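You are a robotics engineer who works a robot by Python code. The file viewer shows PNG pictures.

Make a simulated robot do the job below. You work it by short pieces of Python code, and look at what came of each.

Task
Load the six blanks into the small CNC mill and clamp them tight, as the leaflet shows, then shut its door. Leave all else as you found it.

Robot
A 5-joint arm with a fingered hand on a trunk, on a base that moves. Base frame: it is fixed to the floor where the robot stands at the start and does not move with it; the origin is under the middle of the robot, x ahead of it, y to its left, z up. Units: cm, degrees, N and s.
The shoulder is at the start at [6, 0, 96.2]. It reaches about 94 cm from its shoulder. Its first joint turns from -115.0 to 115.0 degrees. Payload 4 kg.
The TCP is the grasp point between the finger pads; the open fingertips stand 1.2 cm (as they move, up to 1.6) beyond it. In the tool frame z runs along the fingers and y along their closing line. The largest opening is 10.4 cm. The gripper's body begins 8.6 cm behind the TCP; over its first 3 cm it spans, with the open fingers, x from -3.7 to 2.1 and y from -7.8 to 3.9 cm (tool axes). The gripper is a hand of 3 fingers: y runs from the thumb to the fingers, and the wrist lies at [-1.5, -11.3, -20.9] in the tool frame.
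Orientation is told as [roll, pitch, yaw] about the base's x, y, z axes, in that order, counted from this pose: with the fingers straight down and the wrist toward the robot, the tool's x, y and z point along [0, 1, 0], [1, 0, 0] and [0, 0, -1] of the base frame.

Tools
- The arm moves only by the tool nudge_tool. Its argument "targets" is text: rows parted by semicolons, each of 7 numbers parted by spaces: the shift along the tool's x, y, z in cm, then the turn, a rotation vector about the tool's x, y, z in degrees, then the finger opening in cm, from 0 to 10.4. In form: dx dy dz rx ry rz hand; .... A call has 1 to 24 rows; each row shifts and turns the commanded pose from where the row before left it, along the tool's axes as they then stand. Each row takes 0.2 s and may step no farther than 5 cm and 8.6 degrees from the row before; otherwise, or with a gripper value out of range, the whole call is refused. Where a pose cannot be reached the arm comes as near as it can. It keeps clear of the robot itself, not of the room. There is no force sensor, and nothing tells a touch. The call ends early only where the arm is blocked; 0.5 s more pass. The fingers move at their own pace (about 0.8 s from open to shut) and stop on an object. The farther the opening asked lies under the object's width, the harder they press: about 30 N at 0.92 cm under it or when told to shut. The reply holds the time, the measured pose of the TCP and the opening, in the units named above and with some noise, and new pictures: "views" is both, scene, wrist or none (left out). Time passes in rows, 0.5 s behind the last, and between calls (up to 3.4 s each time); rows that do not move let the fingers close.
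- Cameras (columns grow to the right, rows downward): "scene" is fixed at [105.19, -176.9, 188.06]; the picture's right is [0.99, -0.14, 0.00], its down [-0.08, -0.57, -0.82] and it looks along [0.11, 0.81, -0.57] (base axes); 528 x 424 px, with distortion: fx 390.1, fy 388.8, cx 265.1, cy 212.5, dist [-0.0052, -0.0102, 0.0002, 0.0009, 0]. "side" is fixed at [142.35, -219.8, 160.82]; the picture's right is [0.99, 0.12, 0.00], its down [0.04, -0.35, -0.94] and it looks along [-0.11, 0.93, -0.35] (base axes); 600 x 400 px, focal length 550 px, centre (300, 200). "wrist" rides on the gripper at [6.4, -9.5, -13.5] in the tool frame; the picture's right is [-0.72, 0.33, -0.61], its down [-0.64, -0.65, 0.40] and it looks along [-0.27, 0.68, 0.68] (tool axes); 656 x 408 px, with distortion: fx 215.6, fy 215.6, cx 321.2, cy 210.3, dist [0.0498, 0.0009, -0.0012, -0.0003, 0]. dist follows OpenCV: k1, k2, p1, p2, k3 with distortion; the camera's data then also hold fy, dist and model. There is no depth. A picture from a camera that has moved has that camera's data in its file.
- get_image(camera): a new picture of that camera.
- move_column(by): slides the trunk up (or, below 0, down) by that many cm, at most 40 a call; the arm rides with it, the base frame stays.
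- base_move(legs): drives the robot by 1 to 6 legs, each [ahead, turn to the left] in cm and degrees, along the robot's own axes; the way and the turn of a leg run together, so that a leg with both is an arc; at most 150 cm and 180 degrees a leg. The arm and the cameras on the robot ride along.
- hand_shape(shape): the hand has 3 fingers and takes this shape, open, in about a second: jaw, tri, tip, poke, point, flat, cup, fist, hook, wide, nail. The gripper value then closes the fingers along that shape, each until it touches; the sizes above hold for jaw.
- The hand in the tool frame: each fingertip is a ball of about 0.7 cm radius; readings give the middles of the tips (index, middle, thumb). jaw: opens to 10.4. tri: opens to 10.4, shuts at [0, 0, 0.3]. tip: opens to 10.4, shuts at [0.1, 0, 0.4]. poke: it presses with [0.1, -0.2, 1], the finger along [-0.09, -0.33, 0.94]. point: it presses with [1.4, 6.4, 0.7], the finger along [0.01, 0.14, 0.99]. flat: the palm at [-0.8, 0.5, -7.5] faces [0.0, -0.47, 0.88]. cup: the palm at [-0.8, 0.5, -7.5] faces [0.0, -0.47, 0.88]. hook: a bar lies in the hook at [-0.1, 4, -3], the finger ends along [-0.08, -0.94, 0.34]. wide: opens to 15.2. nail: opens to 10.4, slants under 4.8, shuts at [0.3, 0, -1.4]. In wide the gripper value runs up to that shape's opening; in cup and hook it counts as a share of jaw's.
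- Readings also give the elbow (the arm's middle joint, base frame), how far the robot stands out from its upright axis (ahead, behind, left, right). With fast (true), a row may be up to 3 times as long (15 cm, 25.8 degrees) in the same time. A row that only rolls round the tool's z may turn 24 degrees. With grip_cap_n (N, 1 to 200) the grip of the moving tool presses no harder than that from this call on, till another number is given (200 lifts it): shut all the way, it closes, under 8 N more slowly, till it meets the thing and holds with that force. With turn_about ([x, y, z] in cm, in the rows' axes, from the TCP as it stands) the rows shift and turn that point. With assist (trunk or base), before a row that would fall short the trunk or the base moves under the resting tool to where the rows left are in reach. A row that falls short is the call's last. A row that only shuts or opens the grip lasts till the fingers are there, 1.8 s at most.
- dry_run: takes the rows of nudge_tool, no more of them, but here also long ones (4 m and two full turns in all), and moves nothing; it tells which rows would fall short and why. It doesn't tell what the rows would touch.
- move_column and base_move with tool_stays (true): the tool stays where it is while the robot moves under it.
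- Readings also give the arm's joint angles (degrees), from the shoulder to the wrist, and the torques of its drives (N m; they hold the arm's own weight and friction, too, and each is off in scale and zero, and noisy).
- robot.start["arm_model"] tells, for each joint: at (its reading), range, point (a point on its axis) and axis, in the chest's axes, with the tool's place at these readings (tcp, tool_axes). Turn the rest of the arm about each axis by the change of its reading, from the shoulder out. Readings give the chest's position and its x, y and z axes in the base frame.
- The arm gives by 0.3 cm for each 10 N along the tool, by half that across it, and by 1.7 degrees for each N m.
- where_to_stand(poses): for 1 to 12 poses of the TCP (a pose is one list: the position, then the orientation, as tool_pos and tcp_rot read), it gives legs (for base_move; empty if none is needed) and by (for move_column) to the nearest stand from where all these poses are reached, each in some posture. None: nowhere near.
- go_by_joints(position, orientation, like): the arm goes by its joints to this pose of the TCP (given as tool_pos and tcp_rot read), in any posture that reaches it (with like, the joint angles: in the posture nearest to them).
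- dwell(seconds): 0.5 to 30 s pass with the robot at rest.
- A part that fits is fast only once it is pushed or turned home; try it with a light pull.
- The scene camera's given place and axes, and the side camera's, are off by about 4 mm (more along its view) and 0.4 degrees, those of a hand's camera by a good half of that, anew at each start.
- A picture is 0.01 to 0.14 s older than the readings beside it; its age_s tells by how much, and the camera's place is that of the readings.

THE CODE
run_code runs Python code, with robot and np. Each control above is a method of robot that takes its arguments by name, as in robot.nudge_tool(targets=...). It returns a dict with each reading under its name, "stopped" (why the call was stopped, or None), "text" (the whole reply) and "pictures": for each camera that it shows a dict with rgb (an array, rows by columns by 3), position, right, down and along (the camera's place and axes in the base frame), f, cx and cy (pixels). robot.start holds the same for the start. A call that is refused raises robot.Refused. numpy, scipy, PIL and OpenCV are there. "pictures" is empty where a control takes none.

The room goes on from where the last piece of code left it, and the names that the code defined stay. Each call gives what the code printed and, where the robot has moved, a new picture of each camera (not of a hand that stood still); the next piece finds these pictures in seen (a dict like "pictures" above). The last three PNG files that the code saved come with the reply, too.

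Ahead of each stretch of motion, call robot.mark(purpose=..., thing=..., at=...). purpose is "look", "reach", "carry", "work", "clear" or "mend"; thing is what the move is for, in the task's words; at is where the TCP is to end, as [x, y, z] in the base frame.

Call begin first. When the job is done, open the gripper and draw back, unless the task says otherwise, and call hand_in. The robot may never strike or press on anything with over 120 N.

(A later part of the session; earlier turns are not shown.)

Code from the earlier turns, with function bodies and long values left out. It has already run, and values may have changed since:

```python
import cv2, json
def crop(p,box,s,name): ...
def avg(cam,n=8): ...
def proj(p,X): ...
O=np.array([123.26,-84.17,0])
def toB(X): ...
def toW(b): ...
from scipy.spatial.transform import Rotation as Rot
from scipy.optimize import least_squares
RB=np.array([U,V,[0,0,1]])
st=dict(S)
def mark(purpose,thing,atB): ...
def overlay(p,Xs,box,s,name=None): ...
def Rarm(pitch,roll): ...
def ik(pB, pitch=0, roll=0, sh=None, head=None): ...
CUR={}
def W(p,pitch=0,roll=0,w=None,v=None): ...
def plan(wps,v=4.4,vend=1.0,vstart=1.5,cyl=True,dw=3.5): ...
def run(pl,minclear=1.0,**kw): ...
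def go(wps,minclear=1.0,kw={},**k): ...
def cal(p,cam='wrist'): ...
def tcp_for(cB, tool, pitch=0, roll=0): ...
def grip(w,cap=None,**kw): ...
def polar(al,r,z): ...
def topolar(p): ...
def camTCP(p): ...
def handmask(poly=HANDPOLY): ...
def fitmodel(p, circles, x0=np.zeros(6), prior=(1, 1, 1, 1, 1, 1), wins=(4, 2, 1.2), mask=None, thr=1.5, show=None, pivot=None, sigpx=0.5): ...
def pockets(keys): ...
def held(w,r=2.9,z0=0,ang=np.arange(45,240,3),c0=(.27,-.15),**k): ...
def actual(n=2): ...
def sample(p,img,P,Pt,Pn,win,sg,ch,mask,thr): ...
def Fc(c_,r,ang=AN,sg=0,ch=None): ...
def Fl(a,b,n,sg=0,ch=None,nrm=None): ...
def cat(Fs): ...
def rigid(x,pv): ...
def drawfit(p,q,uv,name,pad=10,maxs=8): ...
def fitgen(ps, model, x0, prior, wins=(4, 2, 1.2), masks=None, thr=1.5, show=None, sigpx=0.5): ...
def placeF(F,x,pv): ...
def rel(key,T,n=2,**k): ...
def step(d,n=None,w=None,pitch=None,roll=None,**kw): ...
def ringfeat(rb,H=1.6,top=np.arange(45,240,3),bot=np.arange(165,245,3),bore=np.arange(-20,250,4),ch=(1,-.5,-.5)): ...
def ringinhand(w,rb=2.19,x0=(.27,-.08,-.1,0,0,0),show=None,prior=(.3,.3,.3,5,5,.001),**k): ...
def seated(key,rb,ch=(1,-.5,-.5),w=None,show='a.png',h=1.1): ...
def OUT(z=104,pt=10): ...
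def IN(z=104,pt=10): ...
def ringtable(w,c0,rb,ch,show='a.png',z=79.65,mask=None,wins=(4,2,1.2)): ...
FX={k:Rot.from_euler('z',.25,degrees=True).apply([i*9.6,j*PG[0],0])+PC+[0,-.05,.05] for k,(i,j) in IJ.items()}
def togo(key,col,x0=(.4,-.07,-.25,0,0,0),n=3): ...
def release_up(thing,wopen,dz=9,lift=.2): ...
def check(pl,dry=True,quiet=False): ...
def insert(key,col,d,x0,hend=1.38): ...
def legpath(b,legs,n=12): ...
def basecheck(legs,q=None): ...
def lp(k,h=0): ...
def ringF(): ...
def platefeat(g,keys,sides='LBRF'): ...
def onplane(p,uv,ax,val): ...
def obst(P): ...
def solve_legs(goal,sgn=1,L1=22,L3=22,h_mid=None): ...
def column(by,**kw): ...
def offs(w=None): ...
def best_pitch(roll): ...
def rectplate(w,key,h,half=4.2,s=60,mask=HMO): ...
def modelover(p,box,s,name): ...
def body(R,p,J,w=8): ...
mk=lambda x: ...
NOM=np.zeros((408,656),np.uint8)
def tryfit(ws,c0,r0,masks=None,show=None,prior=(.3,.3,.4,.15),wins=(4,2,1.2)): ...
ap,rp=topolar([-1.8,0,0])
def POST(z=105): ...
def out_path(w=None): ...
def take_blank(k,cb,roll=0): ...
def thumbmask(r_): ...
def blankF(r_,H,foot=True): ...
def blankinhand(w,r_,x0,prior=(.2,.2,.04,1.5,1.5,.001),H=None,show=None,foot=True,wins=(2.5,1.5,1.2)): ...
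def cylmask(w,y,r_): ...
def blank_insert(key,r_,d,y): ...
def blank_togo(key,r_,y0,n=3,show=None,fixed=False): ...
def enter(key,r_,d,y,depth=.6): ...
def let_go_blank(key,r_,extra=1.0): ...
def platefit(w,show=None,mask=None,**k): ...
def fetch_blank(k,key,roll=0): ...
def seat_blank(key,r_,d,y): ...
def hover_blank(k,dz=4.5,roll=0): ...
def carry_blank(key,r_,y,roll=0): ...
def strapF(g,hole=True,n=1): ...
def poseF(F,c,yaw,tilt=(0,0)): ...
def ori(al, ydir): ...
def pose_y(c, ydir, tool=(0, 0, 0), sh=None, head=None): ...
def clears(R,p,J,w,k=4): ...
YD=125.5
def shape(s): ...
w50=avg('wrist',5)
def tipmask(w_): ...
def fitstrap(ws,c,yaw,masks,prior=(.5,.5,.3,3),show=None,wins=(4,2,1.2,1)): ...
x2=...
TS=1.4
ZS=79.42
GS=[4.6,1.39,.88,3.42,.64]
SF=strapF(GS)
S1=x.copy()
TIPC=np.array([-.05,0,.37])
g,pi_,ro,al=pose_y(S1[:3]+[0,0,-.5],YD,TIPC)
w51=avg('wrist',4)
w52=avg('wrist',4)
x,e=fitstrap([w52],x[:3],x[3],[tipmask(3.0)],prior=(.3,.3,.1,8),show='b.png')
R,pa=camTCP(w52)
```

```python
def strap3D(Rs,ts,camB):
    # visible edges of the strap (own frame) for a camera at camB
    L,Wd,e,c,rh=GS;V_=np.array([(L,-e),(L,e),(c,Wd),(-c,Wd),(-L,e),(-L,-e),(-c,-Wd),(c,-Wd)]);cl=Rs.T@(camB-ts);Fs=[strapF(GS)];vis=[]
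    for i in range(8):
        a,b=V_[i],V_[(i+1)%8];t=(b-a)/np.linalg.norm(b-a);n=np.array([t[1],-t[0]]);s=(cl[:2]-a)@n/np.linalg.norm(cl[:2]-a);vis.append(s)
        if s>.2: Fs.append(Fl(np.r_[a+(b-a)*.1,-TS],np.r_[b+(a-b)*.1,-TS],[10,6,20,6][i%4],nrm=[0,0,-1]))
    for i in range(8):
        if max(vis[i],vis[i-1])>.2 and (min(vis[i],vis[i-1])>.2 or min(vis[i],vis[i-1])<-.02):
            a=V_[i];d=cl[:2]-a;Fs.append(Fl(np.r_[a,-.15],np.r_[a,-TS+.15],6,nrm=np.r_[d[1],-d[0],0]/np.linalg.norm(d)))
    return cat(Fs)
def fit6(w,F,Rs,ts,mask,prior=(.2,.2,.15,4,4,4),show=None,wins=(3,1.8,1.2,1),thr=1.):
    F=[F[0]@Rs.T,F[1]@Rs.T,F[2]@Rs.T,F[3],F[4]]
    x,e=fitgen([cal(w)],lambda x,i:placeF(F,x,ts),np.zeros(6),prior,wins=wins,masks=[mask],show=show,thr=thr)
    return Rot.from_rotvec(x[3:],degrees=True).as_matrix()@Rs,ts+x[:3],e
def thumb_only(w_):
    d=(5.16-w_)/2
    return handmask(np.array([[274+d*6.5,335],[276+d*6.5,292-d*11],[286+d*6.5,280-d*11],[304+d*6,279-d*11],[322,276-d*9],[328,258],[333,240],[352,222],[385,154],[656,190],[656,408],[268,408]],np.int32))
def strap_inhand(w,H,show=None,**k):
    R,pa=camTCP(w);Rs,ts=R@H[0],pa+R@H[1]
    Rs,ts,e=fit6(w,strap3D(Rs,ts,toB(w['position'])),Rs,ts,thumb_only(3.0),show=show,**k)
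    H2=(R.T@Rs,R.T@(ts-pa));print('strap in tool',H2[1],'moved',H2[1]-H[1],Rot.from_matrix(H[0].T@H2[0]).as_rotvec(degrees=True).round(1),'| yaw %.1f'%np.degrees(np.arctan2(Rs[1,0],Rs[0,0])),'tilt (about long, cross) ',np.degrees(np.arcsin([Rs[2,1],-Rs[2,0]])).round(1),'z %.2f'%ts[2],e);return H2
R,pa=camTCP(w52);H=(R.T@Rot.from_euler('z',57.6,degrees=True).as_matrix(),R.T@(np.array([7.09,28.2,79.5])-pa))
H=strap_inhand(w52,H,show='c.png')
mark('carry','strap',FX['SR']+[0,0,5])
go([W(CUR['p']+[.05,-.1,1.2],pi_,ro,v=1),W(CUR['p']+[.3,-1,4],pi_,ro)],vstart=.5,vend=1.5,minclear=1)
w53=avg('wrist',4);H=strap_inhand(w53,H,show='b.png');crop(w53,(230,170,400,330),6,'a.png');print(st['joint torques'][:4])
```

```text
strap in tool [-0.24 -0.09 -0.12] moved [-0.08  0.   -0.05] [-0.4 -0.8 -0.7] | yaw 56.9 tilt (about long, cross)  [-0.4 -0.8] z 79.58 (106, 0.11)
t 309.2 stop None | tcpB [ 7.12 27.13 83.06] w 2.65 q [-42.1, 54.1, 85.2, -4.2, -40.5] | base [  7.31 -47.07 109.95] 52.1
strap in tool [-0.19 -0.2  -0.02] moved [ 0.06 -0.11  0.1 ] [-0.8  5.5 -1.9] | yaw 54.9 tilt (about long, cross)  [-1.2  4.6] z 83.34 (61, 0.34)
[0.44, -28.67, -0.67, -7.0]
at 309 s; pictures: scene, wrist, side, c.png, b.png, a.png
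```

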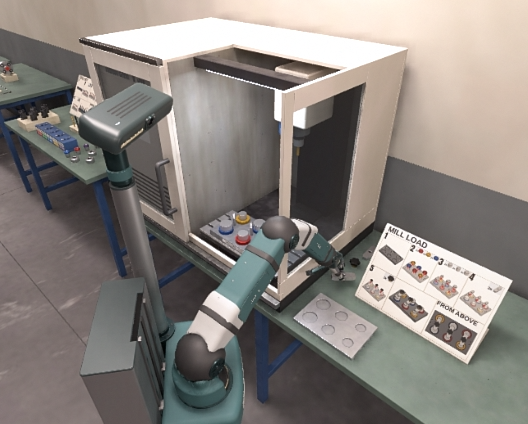

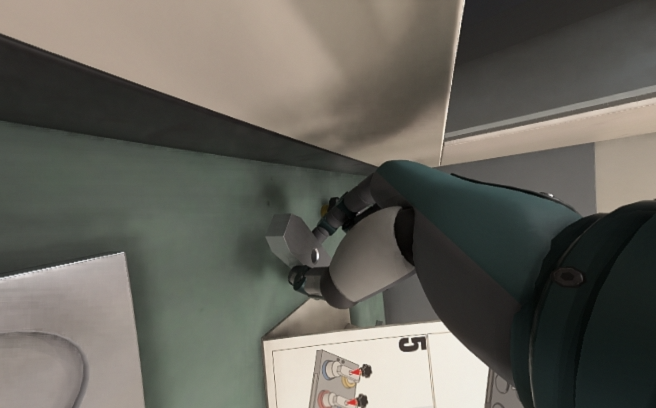

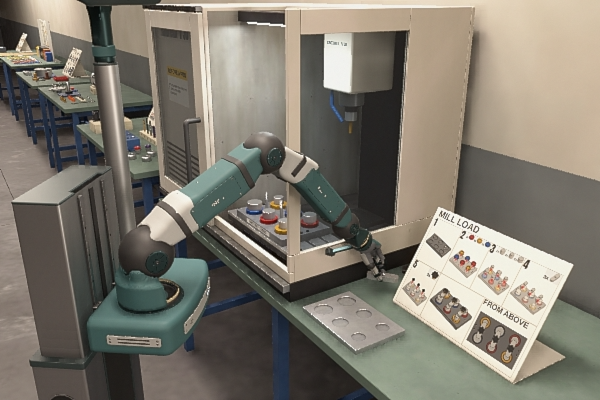

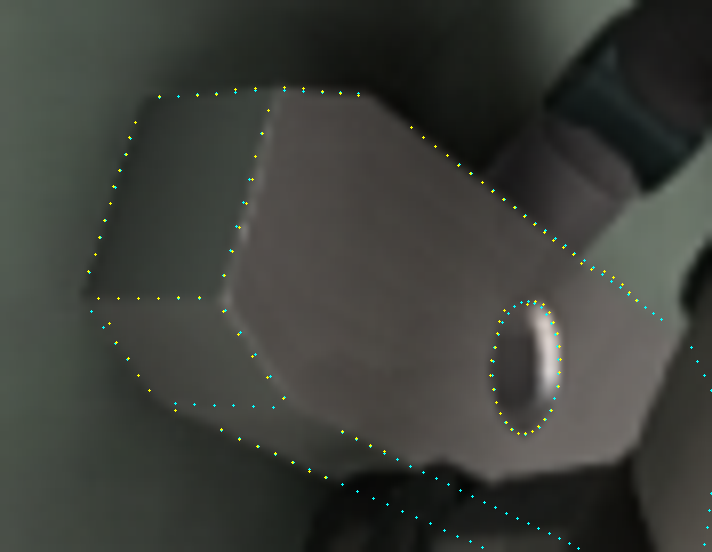

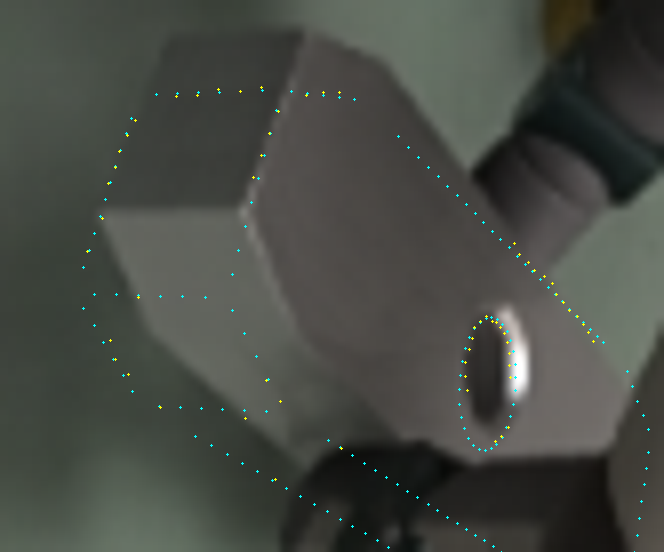

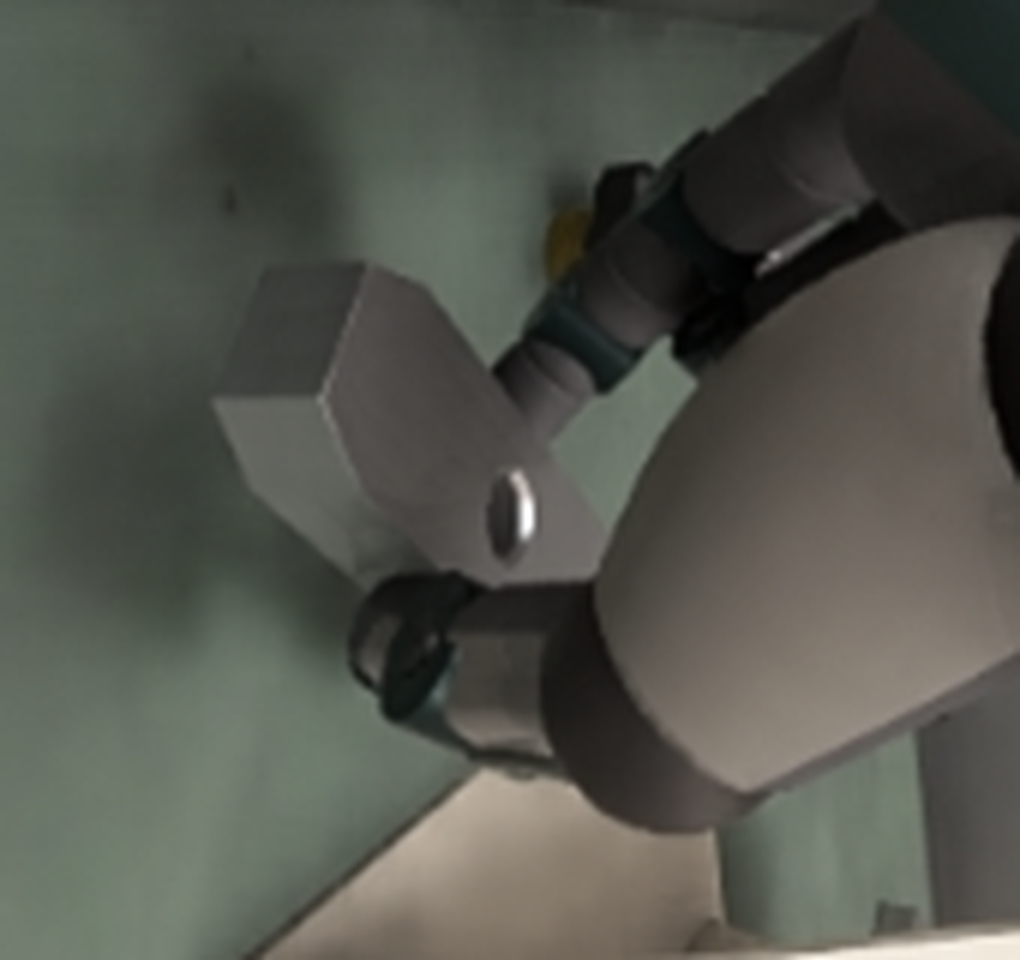

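```python
def strap_search(w,H,yaws=(0,-5,-10,-15,-20),tilts=(-6,0,6),show=None):
    R,pa=camTCP(w);best=[]
    for a in yaws:
        for b in tilts:
            Rs=R@H[0]@Rot.from_euler('zy',[a,b],degrees=True).as_matrix();ts=pa+R@H[1]
            Rs,ts,e=fit6(w,strap3D(Rs,ts,toB(w['position'])),Rs,ts,thumb_only(3.0),wins=(4,2,1.2,1));best.append((e[0]/(e[1]+.1),Rs,ts,e))
    b=max(best,key=lambda t:t[0]);return strap_inhand(w,(R.T@b[1],R.T@(b[2]-pa)),show=show)
H=strap_search(w53,H)
w54=avg('wrist',4);H=strap_search(w54,H,yaws=(0,-5),tilts=(0,5),show='b.png');print(seen['wrist'].keys())
r=robot.get_image(camera='side');print({k:v for k,v in r.items() if k in('time','width','fingertips')})
```

```text
strap in tool [-0.21 -0.01 -0.02] moved [0. 0. 0.] [-0.  0.  0.] | yaw 47.8 tilt (about long, cross)  [-3.5  3. ] z 83.36 (112, 0.17)
strap in tool [-0.21 -0.   -0.  ] moved [-0.01 -0.   -0.  ] [-0.  -0.2 -0.2] | yaw 47.9 tilt (about long, cross)  [-3.5  3.2] z 83.34 (106, 0.13)
dict_keys(['position', 'right', 'down', 'along', 'f', 'cx', 'cy', 'fy', 'dist', 'model', 'age_s', 'rgb'])
{}
at 309 s; pictures: b.png
```

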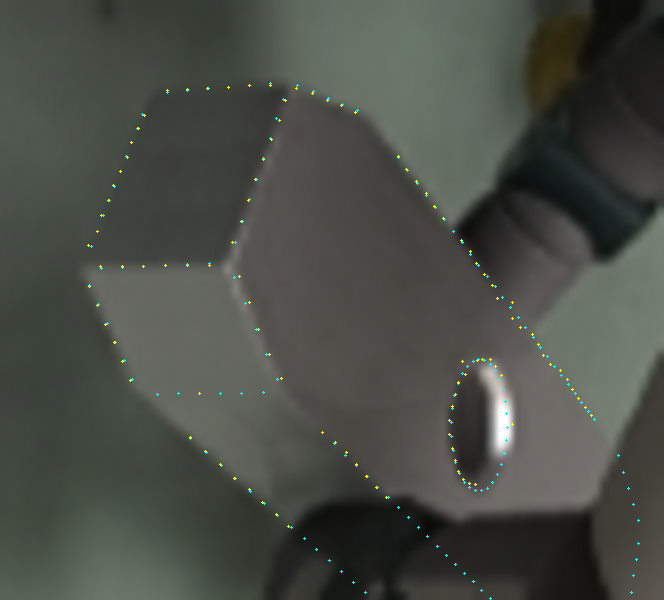

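```python
_body=body;HELD=[]
def body(R,p,J,w=8): return _body(R,p,J,w)+[(p+R@np.array(t),r,'load') for t,r in HELD]
def hold_strap(H):
    global HELD;HELD=[(H[1]+H[0]@[s,0,-.7],1.5) for s in(-3.5,0,3.5)]
hold_strap(H)
def level_for(H,c):
    # pitch, roll that make the held strap level with its top centre at c
    f=lambda x:(Rarm(*x)@H[0])[2,:2]
    x=least_squares(f,[CUR['pitch'],CUR['roll']]).x;g=tcp_for(c,H[1],*x);R=ik(g,*x)[0]@H[0];return g,x[0],x[1],np.degrees(np.arctan2(R[1,0],R[0,0]))
g,p2,r2,yw=level_for(H,FX['SR']+[0,0,6.1+TS+1.0]);print(g,p2,r2,yw)
p2,r2=ori(119.5,119.5+32.5);g=tcp_for(FX['SR']+[0,0,6.1+TS+1.0],H[1],p2,r2);R=ik(g,p2,r2)[0]@H[0];print(g,p2,r2,np.degrees(np.arctan2(R[1,0],R[0,0])),np.degrees(np.arcsin([R[2,1],-R[2,0]])))
al,r=topolar(g)
pl=plan([W(polar(92.4,57,93),-5,-38),W(polar(93.5,41,101.5),3,-32),W(polar(ap,33.5,106),11,-26),W(polar(118.5,47,105.5),0,-38),W(polar(al,r-3,103.5),p2,r2),W(g,p2,r2,v=1.6)],vstart=1.5,vend=.5);print(check(pl))
print([ (i,clears(k['R'],k['p'],k['J'],k['w'],1)) for i,k in enumerate(pl)][::2])
```

```text
[-18.07  12.9  100.84] -12.675342935554388 -40.49009427662576 72.65208283316228
[-18.06  12.9  100.85] -8.525757411308836 -42.28137255315574 73.89451887658893 [-3.89  1.96]
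22 rows; q [-67. -15.  90.  -5. -42.] [-41.  50. 137.  32. -26.] ok clear 2.4 ('right wall', 'cam', 0) every row is in reach
(True, np.float64(2.3669575984062043))
[(0, [(('right wall', 'cam'), 2.4)]), (2, [(('right wall', 'cam'), 2.9)]), (4, [(('right wall', 'palm'), 3.8)]), (6, [(('right wall', 'palm'), 4.0)]), (8, [(('right wall', 'palm'), 3.5)]), (10, [(('right wall', 'finger'), 4.4)]), (12, [(('right wall', 'load'), 3.6)]), (14, [(('right wall', 'load'), 5.4)]), (16, [(('right wall', 'wrist'), 5.2)]), (18, [(('right wall', 'fore'), 4.8)]), (20, [(('right wall', 'fore'), 4.7)])]
at 309 s; pictures: scene, wrist, side
```

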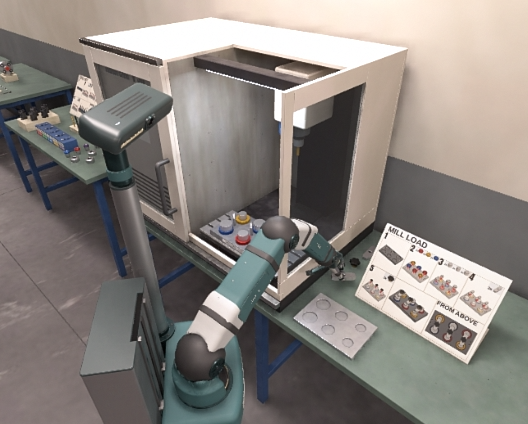

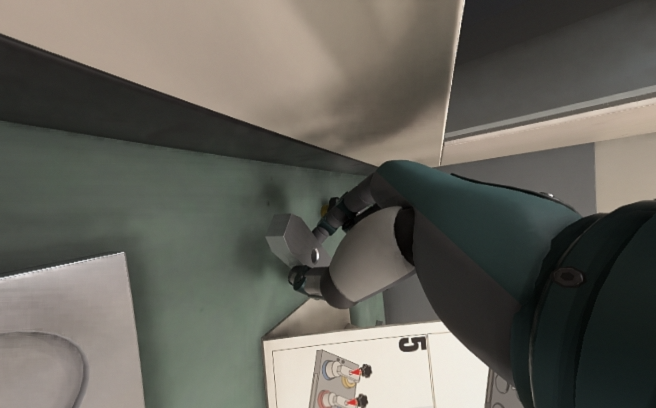

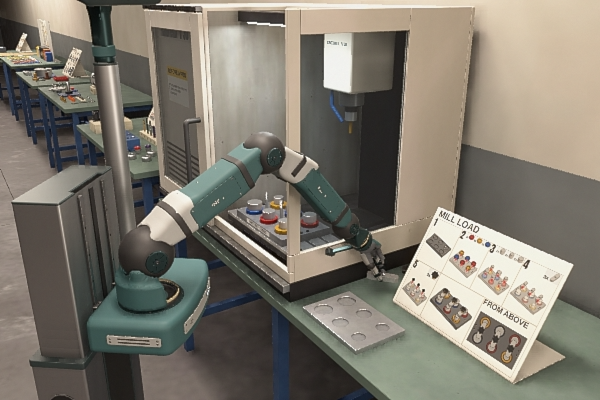

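```python
print([k['p'].round(1) for k in pl[:9]])
wpsB=[W(polar(ap,33.5,106),11,-26),W(polar(118.5,47,105.5),0,-38),W(polar(al,r-3,103.5),p2,r2),W(g,p2,r2,v=1.6)]
go([W(polar(92.4,57,93),-5,-38),W(polar(92.8,48,97.5),-1,-35)],vstart=1.5,vend=2.5)
w55=avg('wrist',3);H=strap_search(w55,H,yaws=(0,-5,-10),tilts=(-4,4),show='b.png')
```

```text
[array([ 7.6, 25.4, 84.7]), array([ 8. , 22.6, 87.1]), array([ 8.4, 19.2, 89.7]), array([ 8.6, 15.6, 92.3]), array([ 8.8, 11.9, 94.5]), array([ 8.8,  8.1, 96.6]), array([ 8.8,  4.2, 98.6]), array([  8.7,   0.3, 100.5]), array([  7.9,  -3.4, 102.6])]
t 311.1 stop None | tcpB [ 8.6   5.45 97.67] w 2.53 q [-41.8, 11.0, 127.7, 3.1, -34.9] | base [  7.31 -47.07 109.96] 52.1
strap in tool [-0.31 -0.01  0.05] moved [ 0. -0. -0.] [0.1 0.1 0. ] | yaw 39.1 tilt (about long, cross)  [-4.1 10.5] z 97.86 (109, 0.11)
at 311 s; pictures: scene, wrist, side, b.png
```

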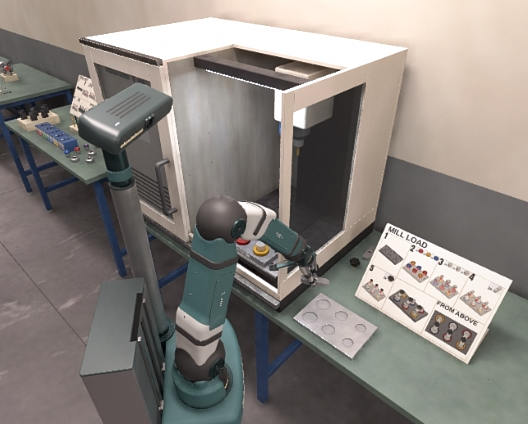

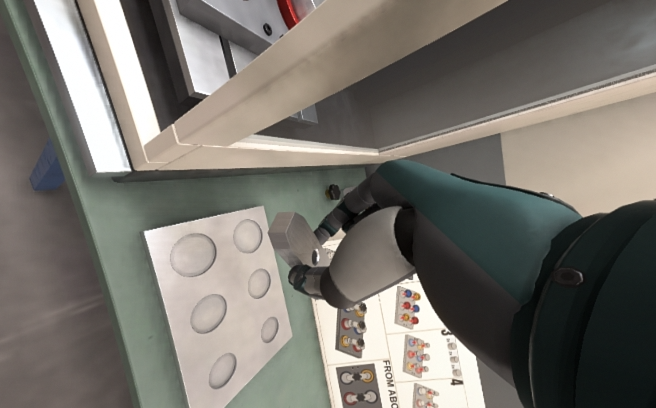

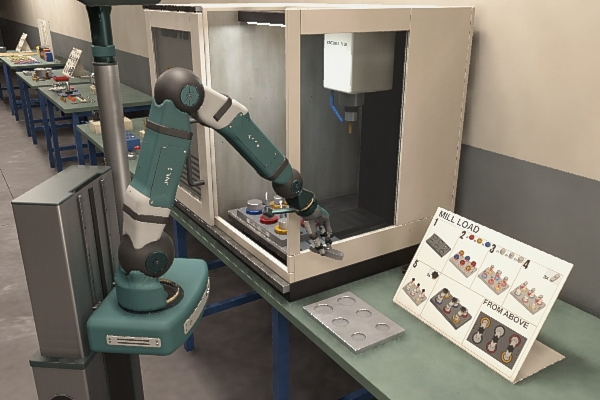

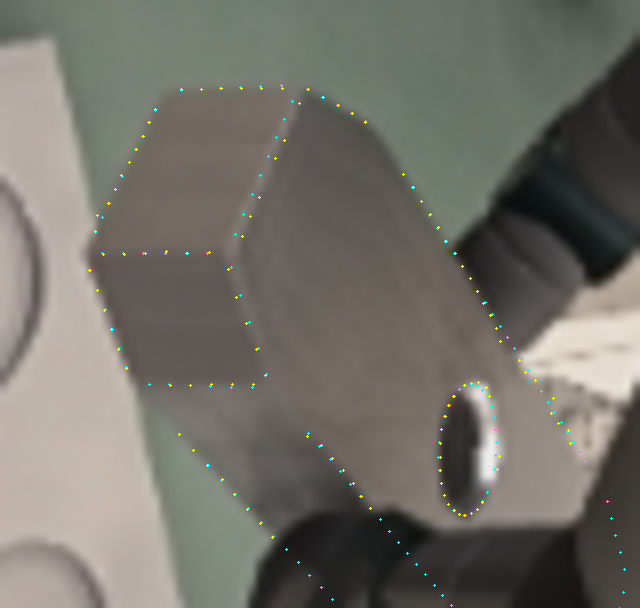

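```python
def tips_on(H):
    T=np.array(st['fingertips'])[[0,2]];print('tips in strap frame',(T-H[1])@H[0])
tips_on(H);hold_strap(H)
g,p2,r2,yw=level_for(H,FX['SR']+[0,0,6.1+TS+1.0]);print(g,p2,r2,yw)
for key in ('SM','SL'): print(key,level_for(H,FX[key]+[0,0,6.1+TS+1.0]))
```

```text
tips in strap frame [[ 0.16  1.91 -0.39]
 [-0.56 -1.87 -0.41]]
[-18.13  12.8  100.83] -10.983498746446989 -43.12568722156428 70.75013009583394
SM (array([-27.7 ,  12.74, 100.83]), np.float64(-10.983498746446989), np.float64(-43.12568722156428), np.float64(77.89051545332684))
SL (array([-37.27,  12.69, 100.83]), np.float64(-10.983498746446989), np.float64(-43.12568722156428), np.float64(83.95725388092471))
at 311 s; pictures: none, as the robot has not moved
```

```python
p2,r2=-11.,-44.5
g=tcp_for(FX['SR']+[0,0,6.1+TS+1.1],H[1],p2,r2);al,r=topolar(g);mark('carry','strap',g)
pl=plan([W(polar(93.8,40,102),3,-32),W(polar(ap,33.5,106),11,-28),W(polar(118.5,47,105.8),0,-40),W(polar(al,r-3,103.8),p2,r2),W(g,p2,r2,v=1.6)],vstart=2,vend=.5);print(check(pl));run(pl)
w56=avg('wrist',4);H=strap_search(w56,H,yaws=(0,-5),tilts=(0,5,10),show='b.png');tips_on(H);crop(w56,(200,130,400,340),5,'a.png')
sd=avg('side',6);crop(sd,(230,160,330,250),9,'c.png')
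```

```text
16 rows; q [-68. -16. 105.   2. -44.] [-42.  25. 137.  33. -28.] ok clear 2.7 ('right wall', 'load', 7) every row is in reach
(True, np.float64(2.7425078089417267))
t 314.8 stop None | tcpB [-18.21  12.82 100.95] w 2.49 q [-67.1, 25.1, 104.7, 2.2, -44.2] | base [  7.31 -47.07 109.96] 52.1
strap in tool [-0.08  0.    0.05] moved [0.1  0.04 0.  ] [0.5 1.4 1.4] | yaw 73.6 tilt (about long, cross)  [-2.5  5.5] z 100.99 (107, 0.23)
tips in strap frame [[ 0.25  1.89 -0.3 ]
 [-0.4  -1.9  -0.39]]
at 315 s; pictures: scene, wrist, side, b.png, a.png, c.png
```

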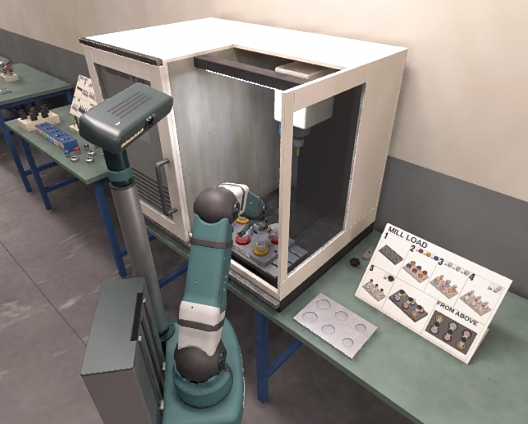

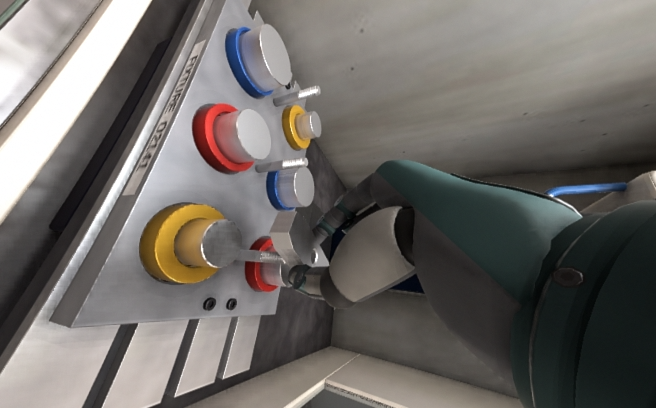

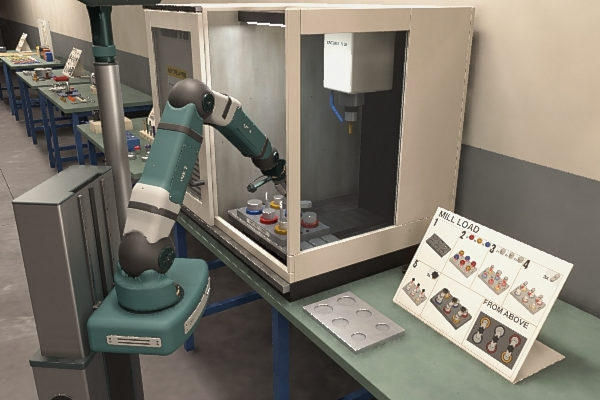

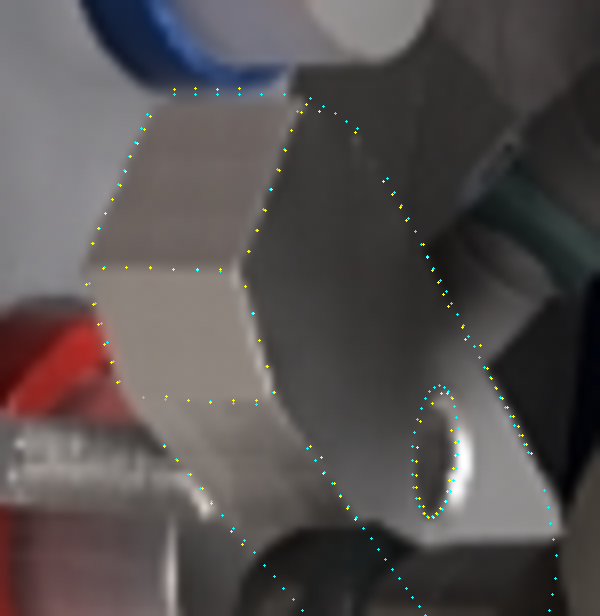

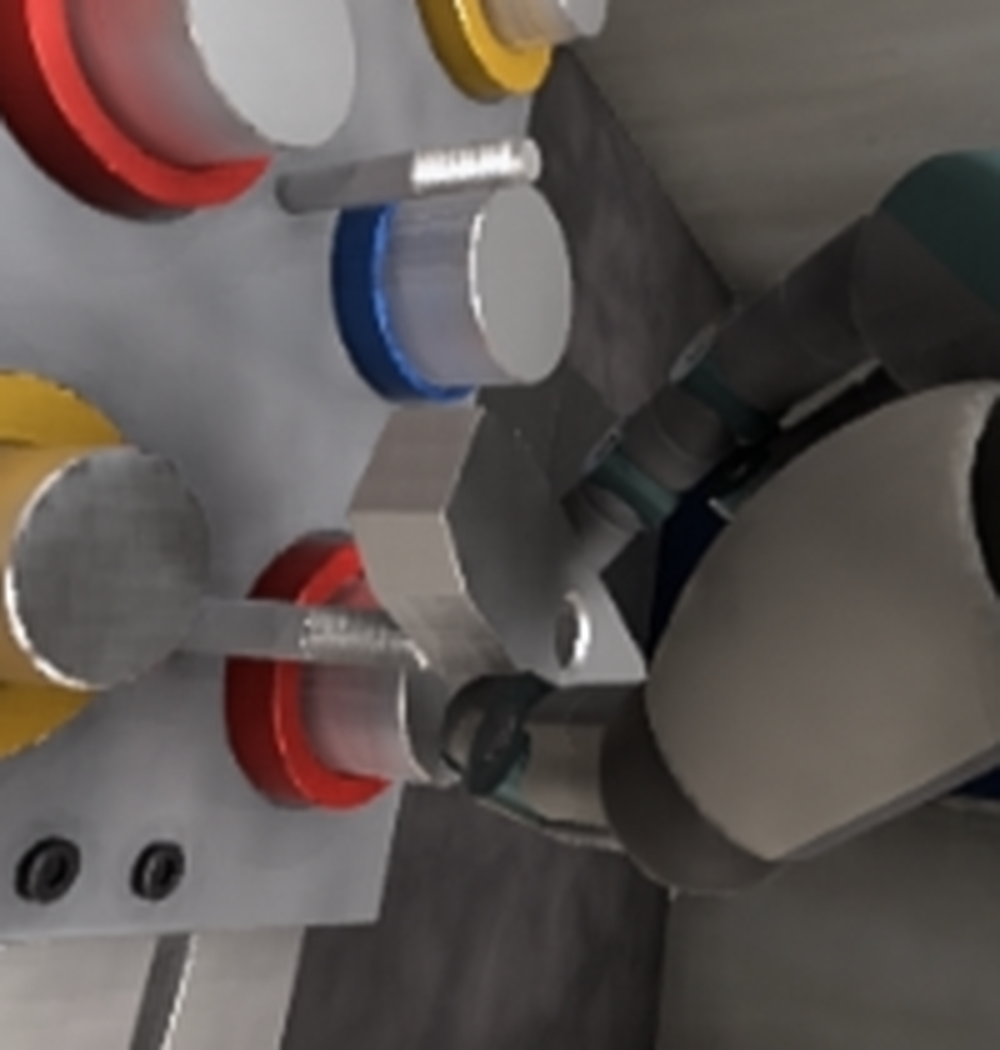

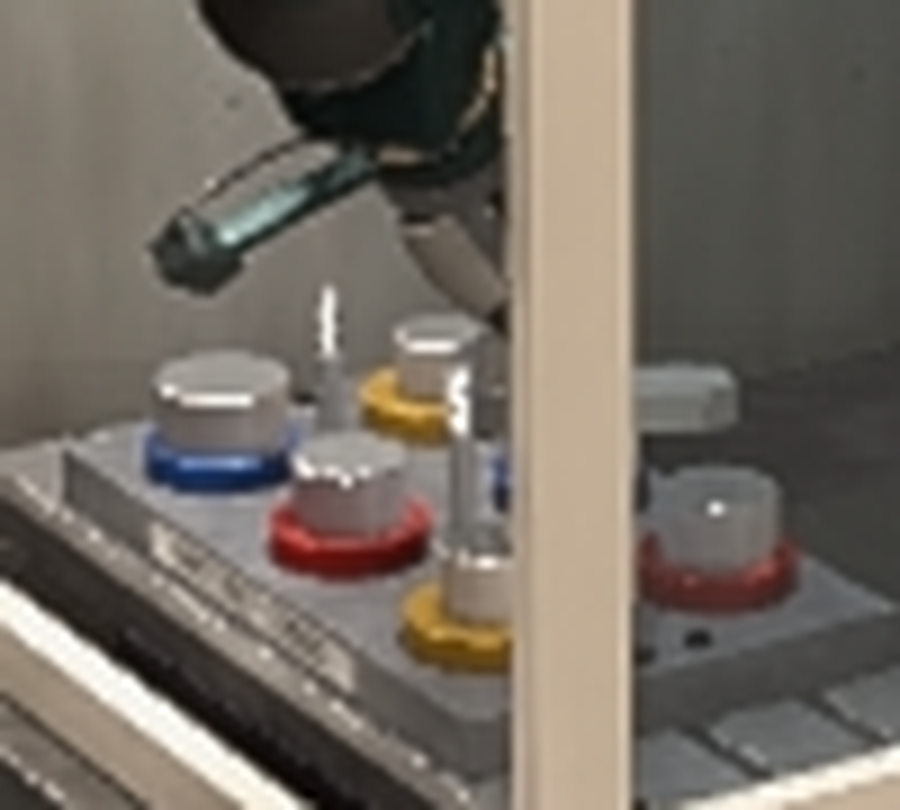

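```python
def strap_pin(w,H,cm,show=None,prior=(.05,.03,.04,4,4,4),wins=(2,1.2,1),thr=1.,quiet=False):
    # fit with the pinch's middle held near cm (strap frame)
    R,pa=camTCP(w);Rs=R@H[0];mid=pa+R@np.array(st['fingertips'])[[0,2]].mean(0)*0+R@MID;ts=mid-Rs@cm
    F=strap3D(Rs,ts,toB(w['position']))
    def pose(x):
        R2=Rs@Rot.from_rotvec(x[3:],degrees=True).as_matrix();return R2,mid-R2@(cm+x[:3])
    def model(x,i):
        R2,t2=pose(x);return [F[0]@R2.T+t2,F[1]@R2.T,F[2]@R2.T,F[3],F[4]]
    x,e=fitgen([cal(w)],model,np.zeros(6),prior,wins=wins,masks=[thumb_only(2.6)],show=show,thr=thr);R2,t2=pose(x)
    if not quiet: print('pinch at',cm+x[:3],'turned',x[3:].round(1),'| yaw %.1f'%np.degrees(np.arctan2(R2[1,0],R2[0,0])),'tilt',np.degrees(np.arcsin([R2[2,1],-R2[2,0]])).round(1),e)
    return (R.T@R2,R.T@(t2-pa)),cm+x[:3]
MID=np.array([.06,-.02,.33]);cm=np.array([-.2,0,-.4])
H2,cm2=strap_pin(w56,H,cm,show='b.png');H2,cm2=strap_pin(w56,H2,cm,show='b.png',wins=(1,.8))
def strapmask(w,H):
    R,pa=camTCP(w);m=thumb_only(2.6).copy();cv2.fillPoly(m,[np.array([[305,232],[318,205],[345,180],[385,154],[385,240],[325,245]],np.int32)],1)
    P=np.array([[a*4.8,b*1.55,c] for a in(-1,1) for b in(-1,1) for c in(.1,-TS-.1)])@(R@H[0]).T+pa+R@H[1]
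    cv2.fillConvexPoly(m,cv2.convexHull(proj(cal(w),O+P@RB).round().astype(np.int32)),1);return m
def hole_togo(w,H,key,show=None):
    R,pa=camTCP(w);m=strapmask(w,H);P,x,e=platefit(w,mask=m,show=show);up=Rot.from_rotvec(x[3:],degrees=True).apply([0,0,1.])
    top=P[key]+6.1*up;foot=pa+R@(H[1]+H[0]@[0,0,-TS]);d=top-foot;print(key,'hole foot to stud top',d,'plate',x,e)
    overlay(cal(w),np.vstack([toW(P[key]+h*up) for h in(0,2,4,6.1)]+[toW(foot),toW(pa+R@H[1])]),(225,215,335,300),9,'a.png');return d,P,up
d,P,up=hole_togo(w56,H2,'SR',show='c.png')
```

```text
pinch at [-0.12  0.01 -0.33] turned [-0.5 -1.8 -1.6] | yaw 72.1 tilt [-3.2  3.6] (96, 0.19)
pinch at [-0.16  0.02 -0.34] turned [-0.1 -0.4 -0.4] | yaw 71.7 tilt [-3.3  3.2] (95, 0.24)
SR hole foot to stud top [ 0.2   0.13 -1.12] plate [ 0.06  0.06 -0.02  0.05 -0.07  0.33] (433, 0.28)
at 315 s; pictures: b.png, c.png, a.png
```

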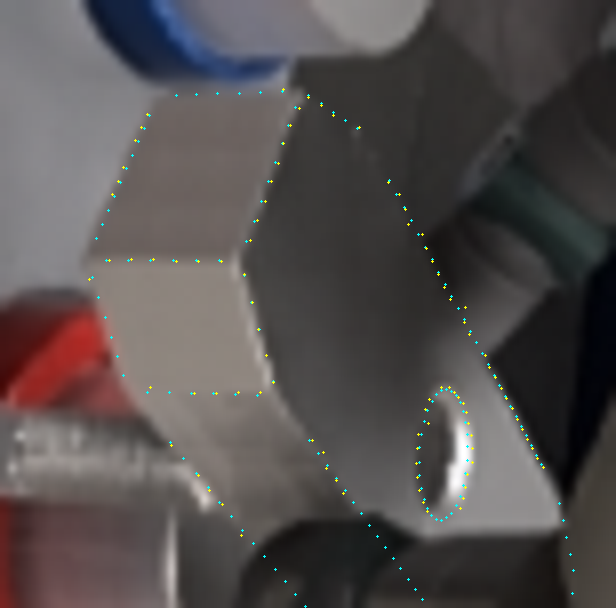

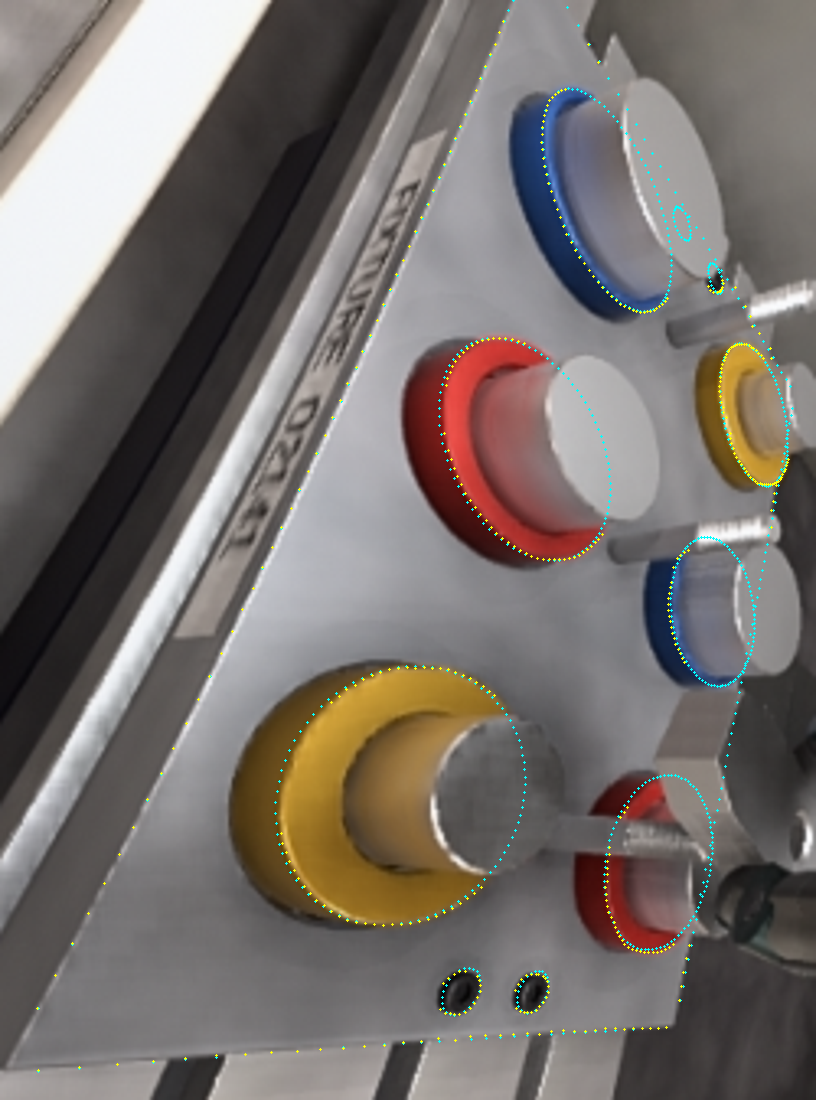

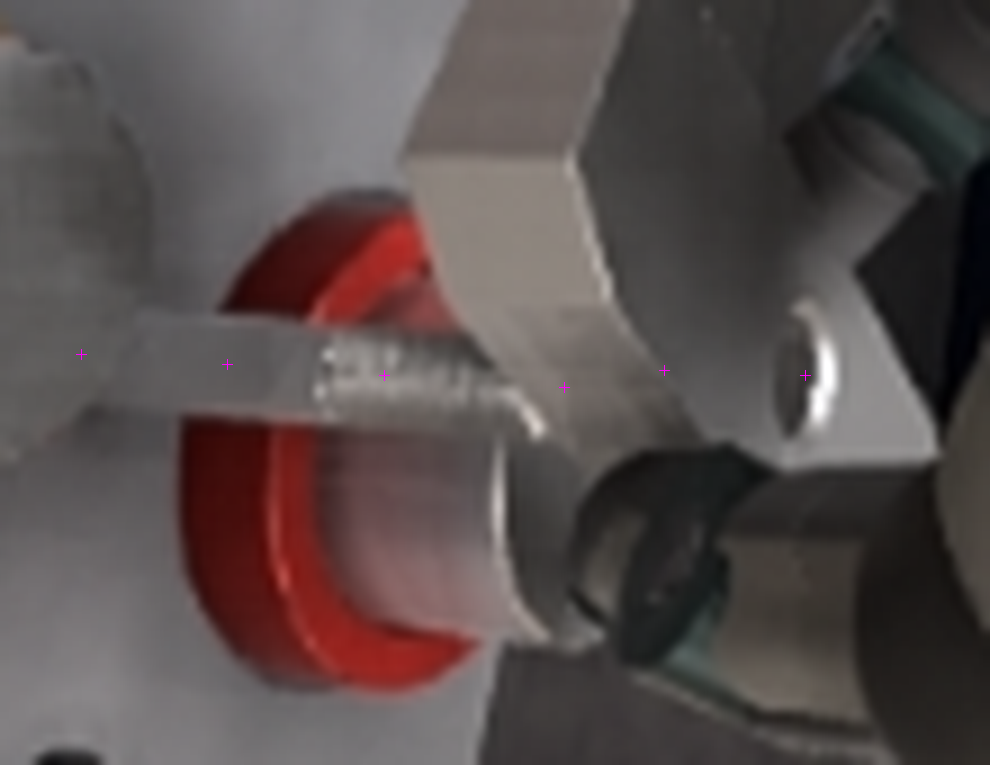

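```python
H=H2;cm=np.array([-.18,0,-.37])
step([d[0],d[1],d[2]+.25],2)
w57=avg('wrist',4);H,_=strap_pin(w57,H,cm,show='b.png');d,P,up=hole_togo(w57,H,'SR');print(st['joint torques'][:4])
```

```text
t 315.5 stop None | tcpB [-17.98  12.81 100.  ] w 2.49 q [-66.9, 25.8, 105.2, 1.0, -44.3] | base [  7.31 -47.07 109.96] 52.1
pinch at [-0.13  0.01 -0.32] turned [0.1 0.4 0.4] | yaw 71.8 tilt [-3.3  3.6] (100, 0.2)
SR hole foot to stud top [ 0.    0.12 -0.34] plate [ 0.26  0.02 -0.11 -0.01 -0.02  0.28] (421, 0.28)
[0.05, -21.52, -0.72, -8.12]
at 316 s; pictures: scene, wrist, side, b.png, a.png
```

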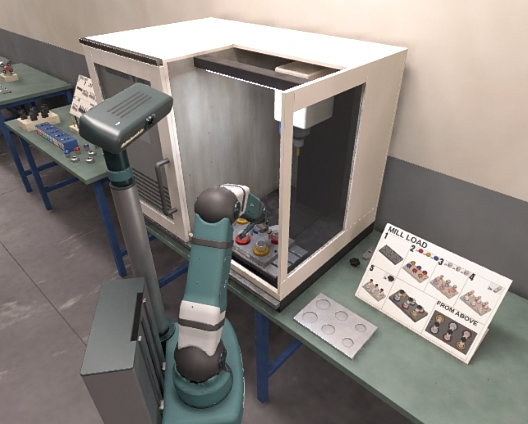

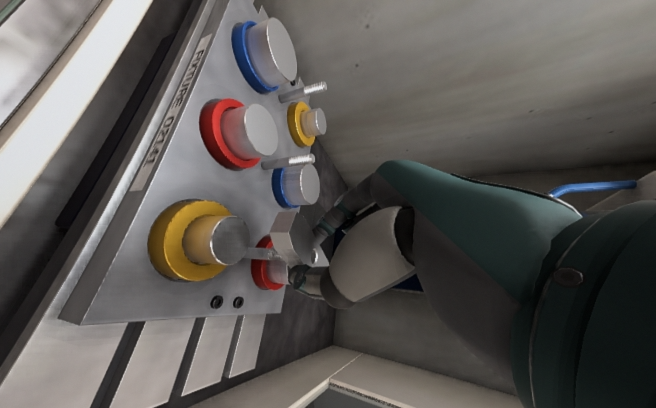

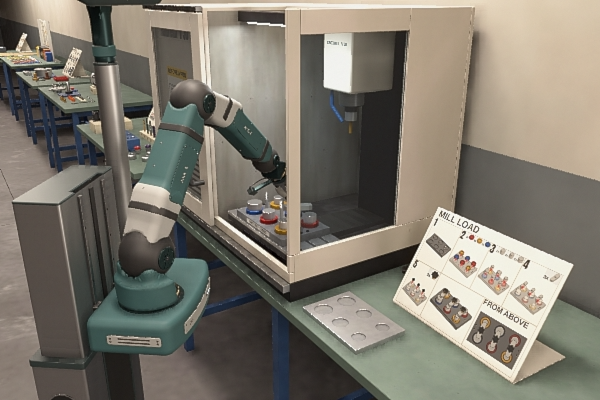

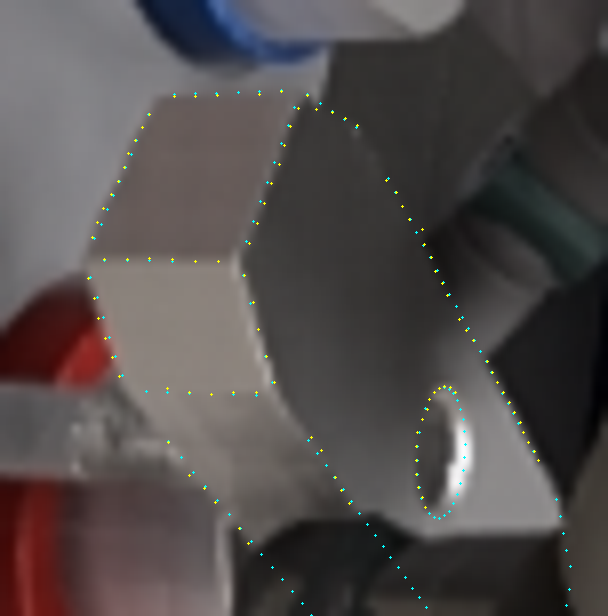

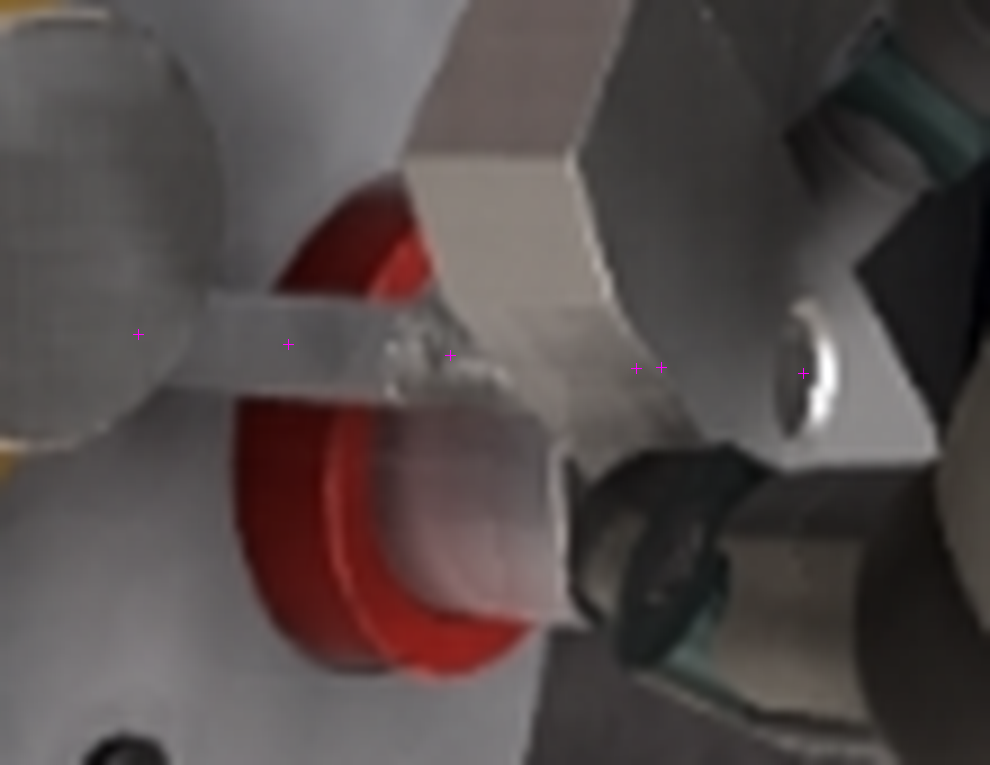

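```python
def path(ds,w=None,**kw):
    # rows at offsets ds (each dx,dy,dz[,pitch,roll[,w]]) from the commanded point
    p0=CUR['p'].copy();pl=[];wv=CUR['w'] if w is None else w
    for dd in ds:
        pi_,ro=(CUR['pitch'],CUR['roll']) if len(dd)==3 else dd[3:5]
        if len(dd)>5: wv=dd[5]
        R,q,J=ik(p0+dd[:3],pi_,ro);pl.append(dict(R=R,p=p0+np.array(dd[:3]),q=q,J=J,w=wv,pitch=pi_,roll=ro))
    return run(pl,minclear=.3,**kw)
t0=np.array(st['joint torques'])
path([[0,.14,-.2],[0,.14,-.55],[0,.14,-.95]])
w58=avg('wrist',4);H2,_=strap_pin(w58,H,cm,show='b.png');d,P,up=hole_togo(w58,H2,'SR');print(np.array(st['joint torques'])-t0)
```

```text
t 316.4 stop None | tcpB [-18.03  12.94  98.98] w 2.48 q [-66.9, 27.0, 105.4, -0.3, -44.3] | base [  7.31 -47.07 109.96] 52.1
pinch at [-0.11  0.03 -0.3 ] turned [ 0.9  1.  -1.3] | yaw 70.5 tilt [-2.5  4.5] (105, 0.2)
SR hole foot to stud top [-0.03  0.14  0.78] plate [-0.01  0.16  0.02 -0.09 -0.05  0.24] (381, 0.35)
[-0.03  0.33 -0.12 -0.58  0.01 -0.42  0.  ]
at 316 s; pictures: scene, wrist, side, b.png, a.png
```

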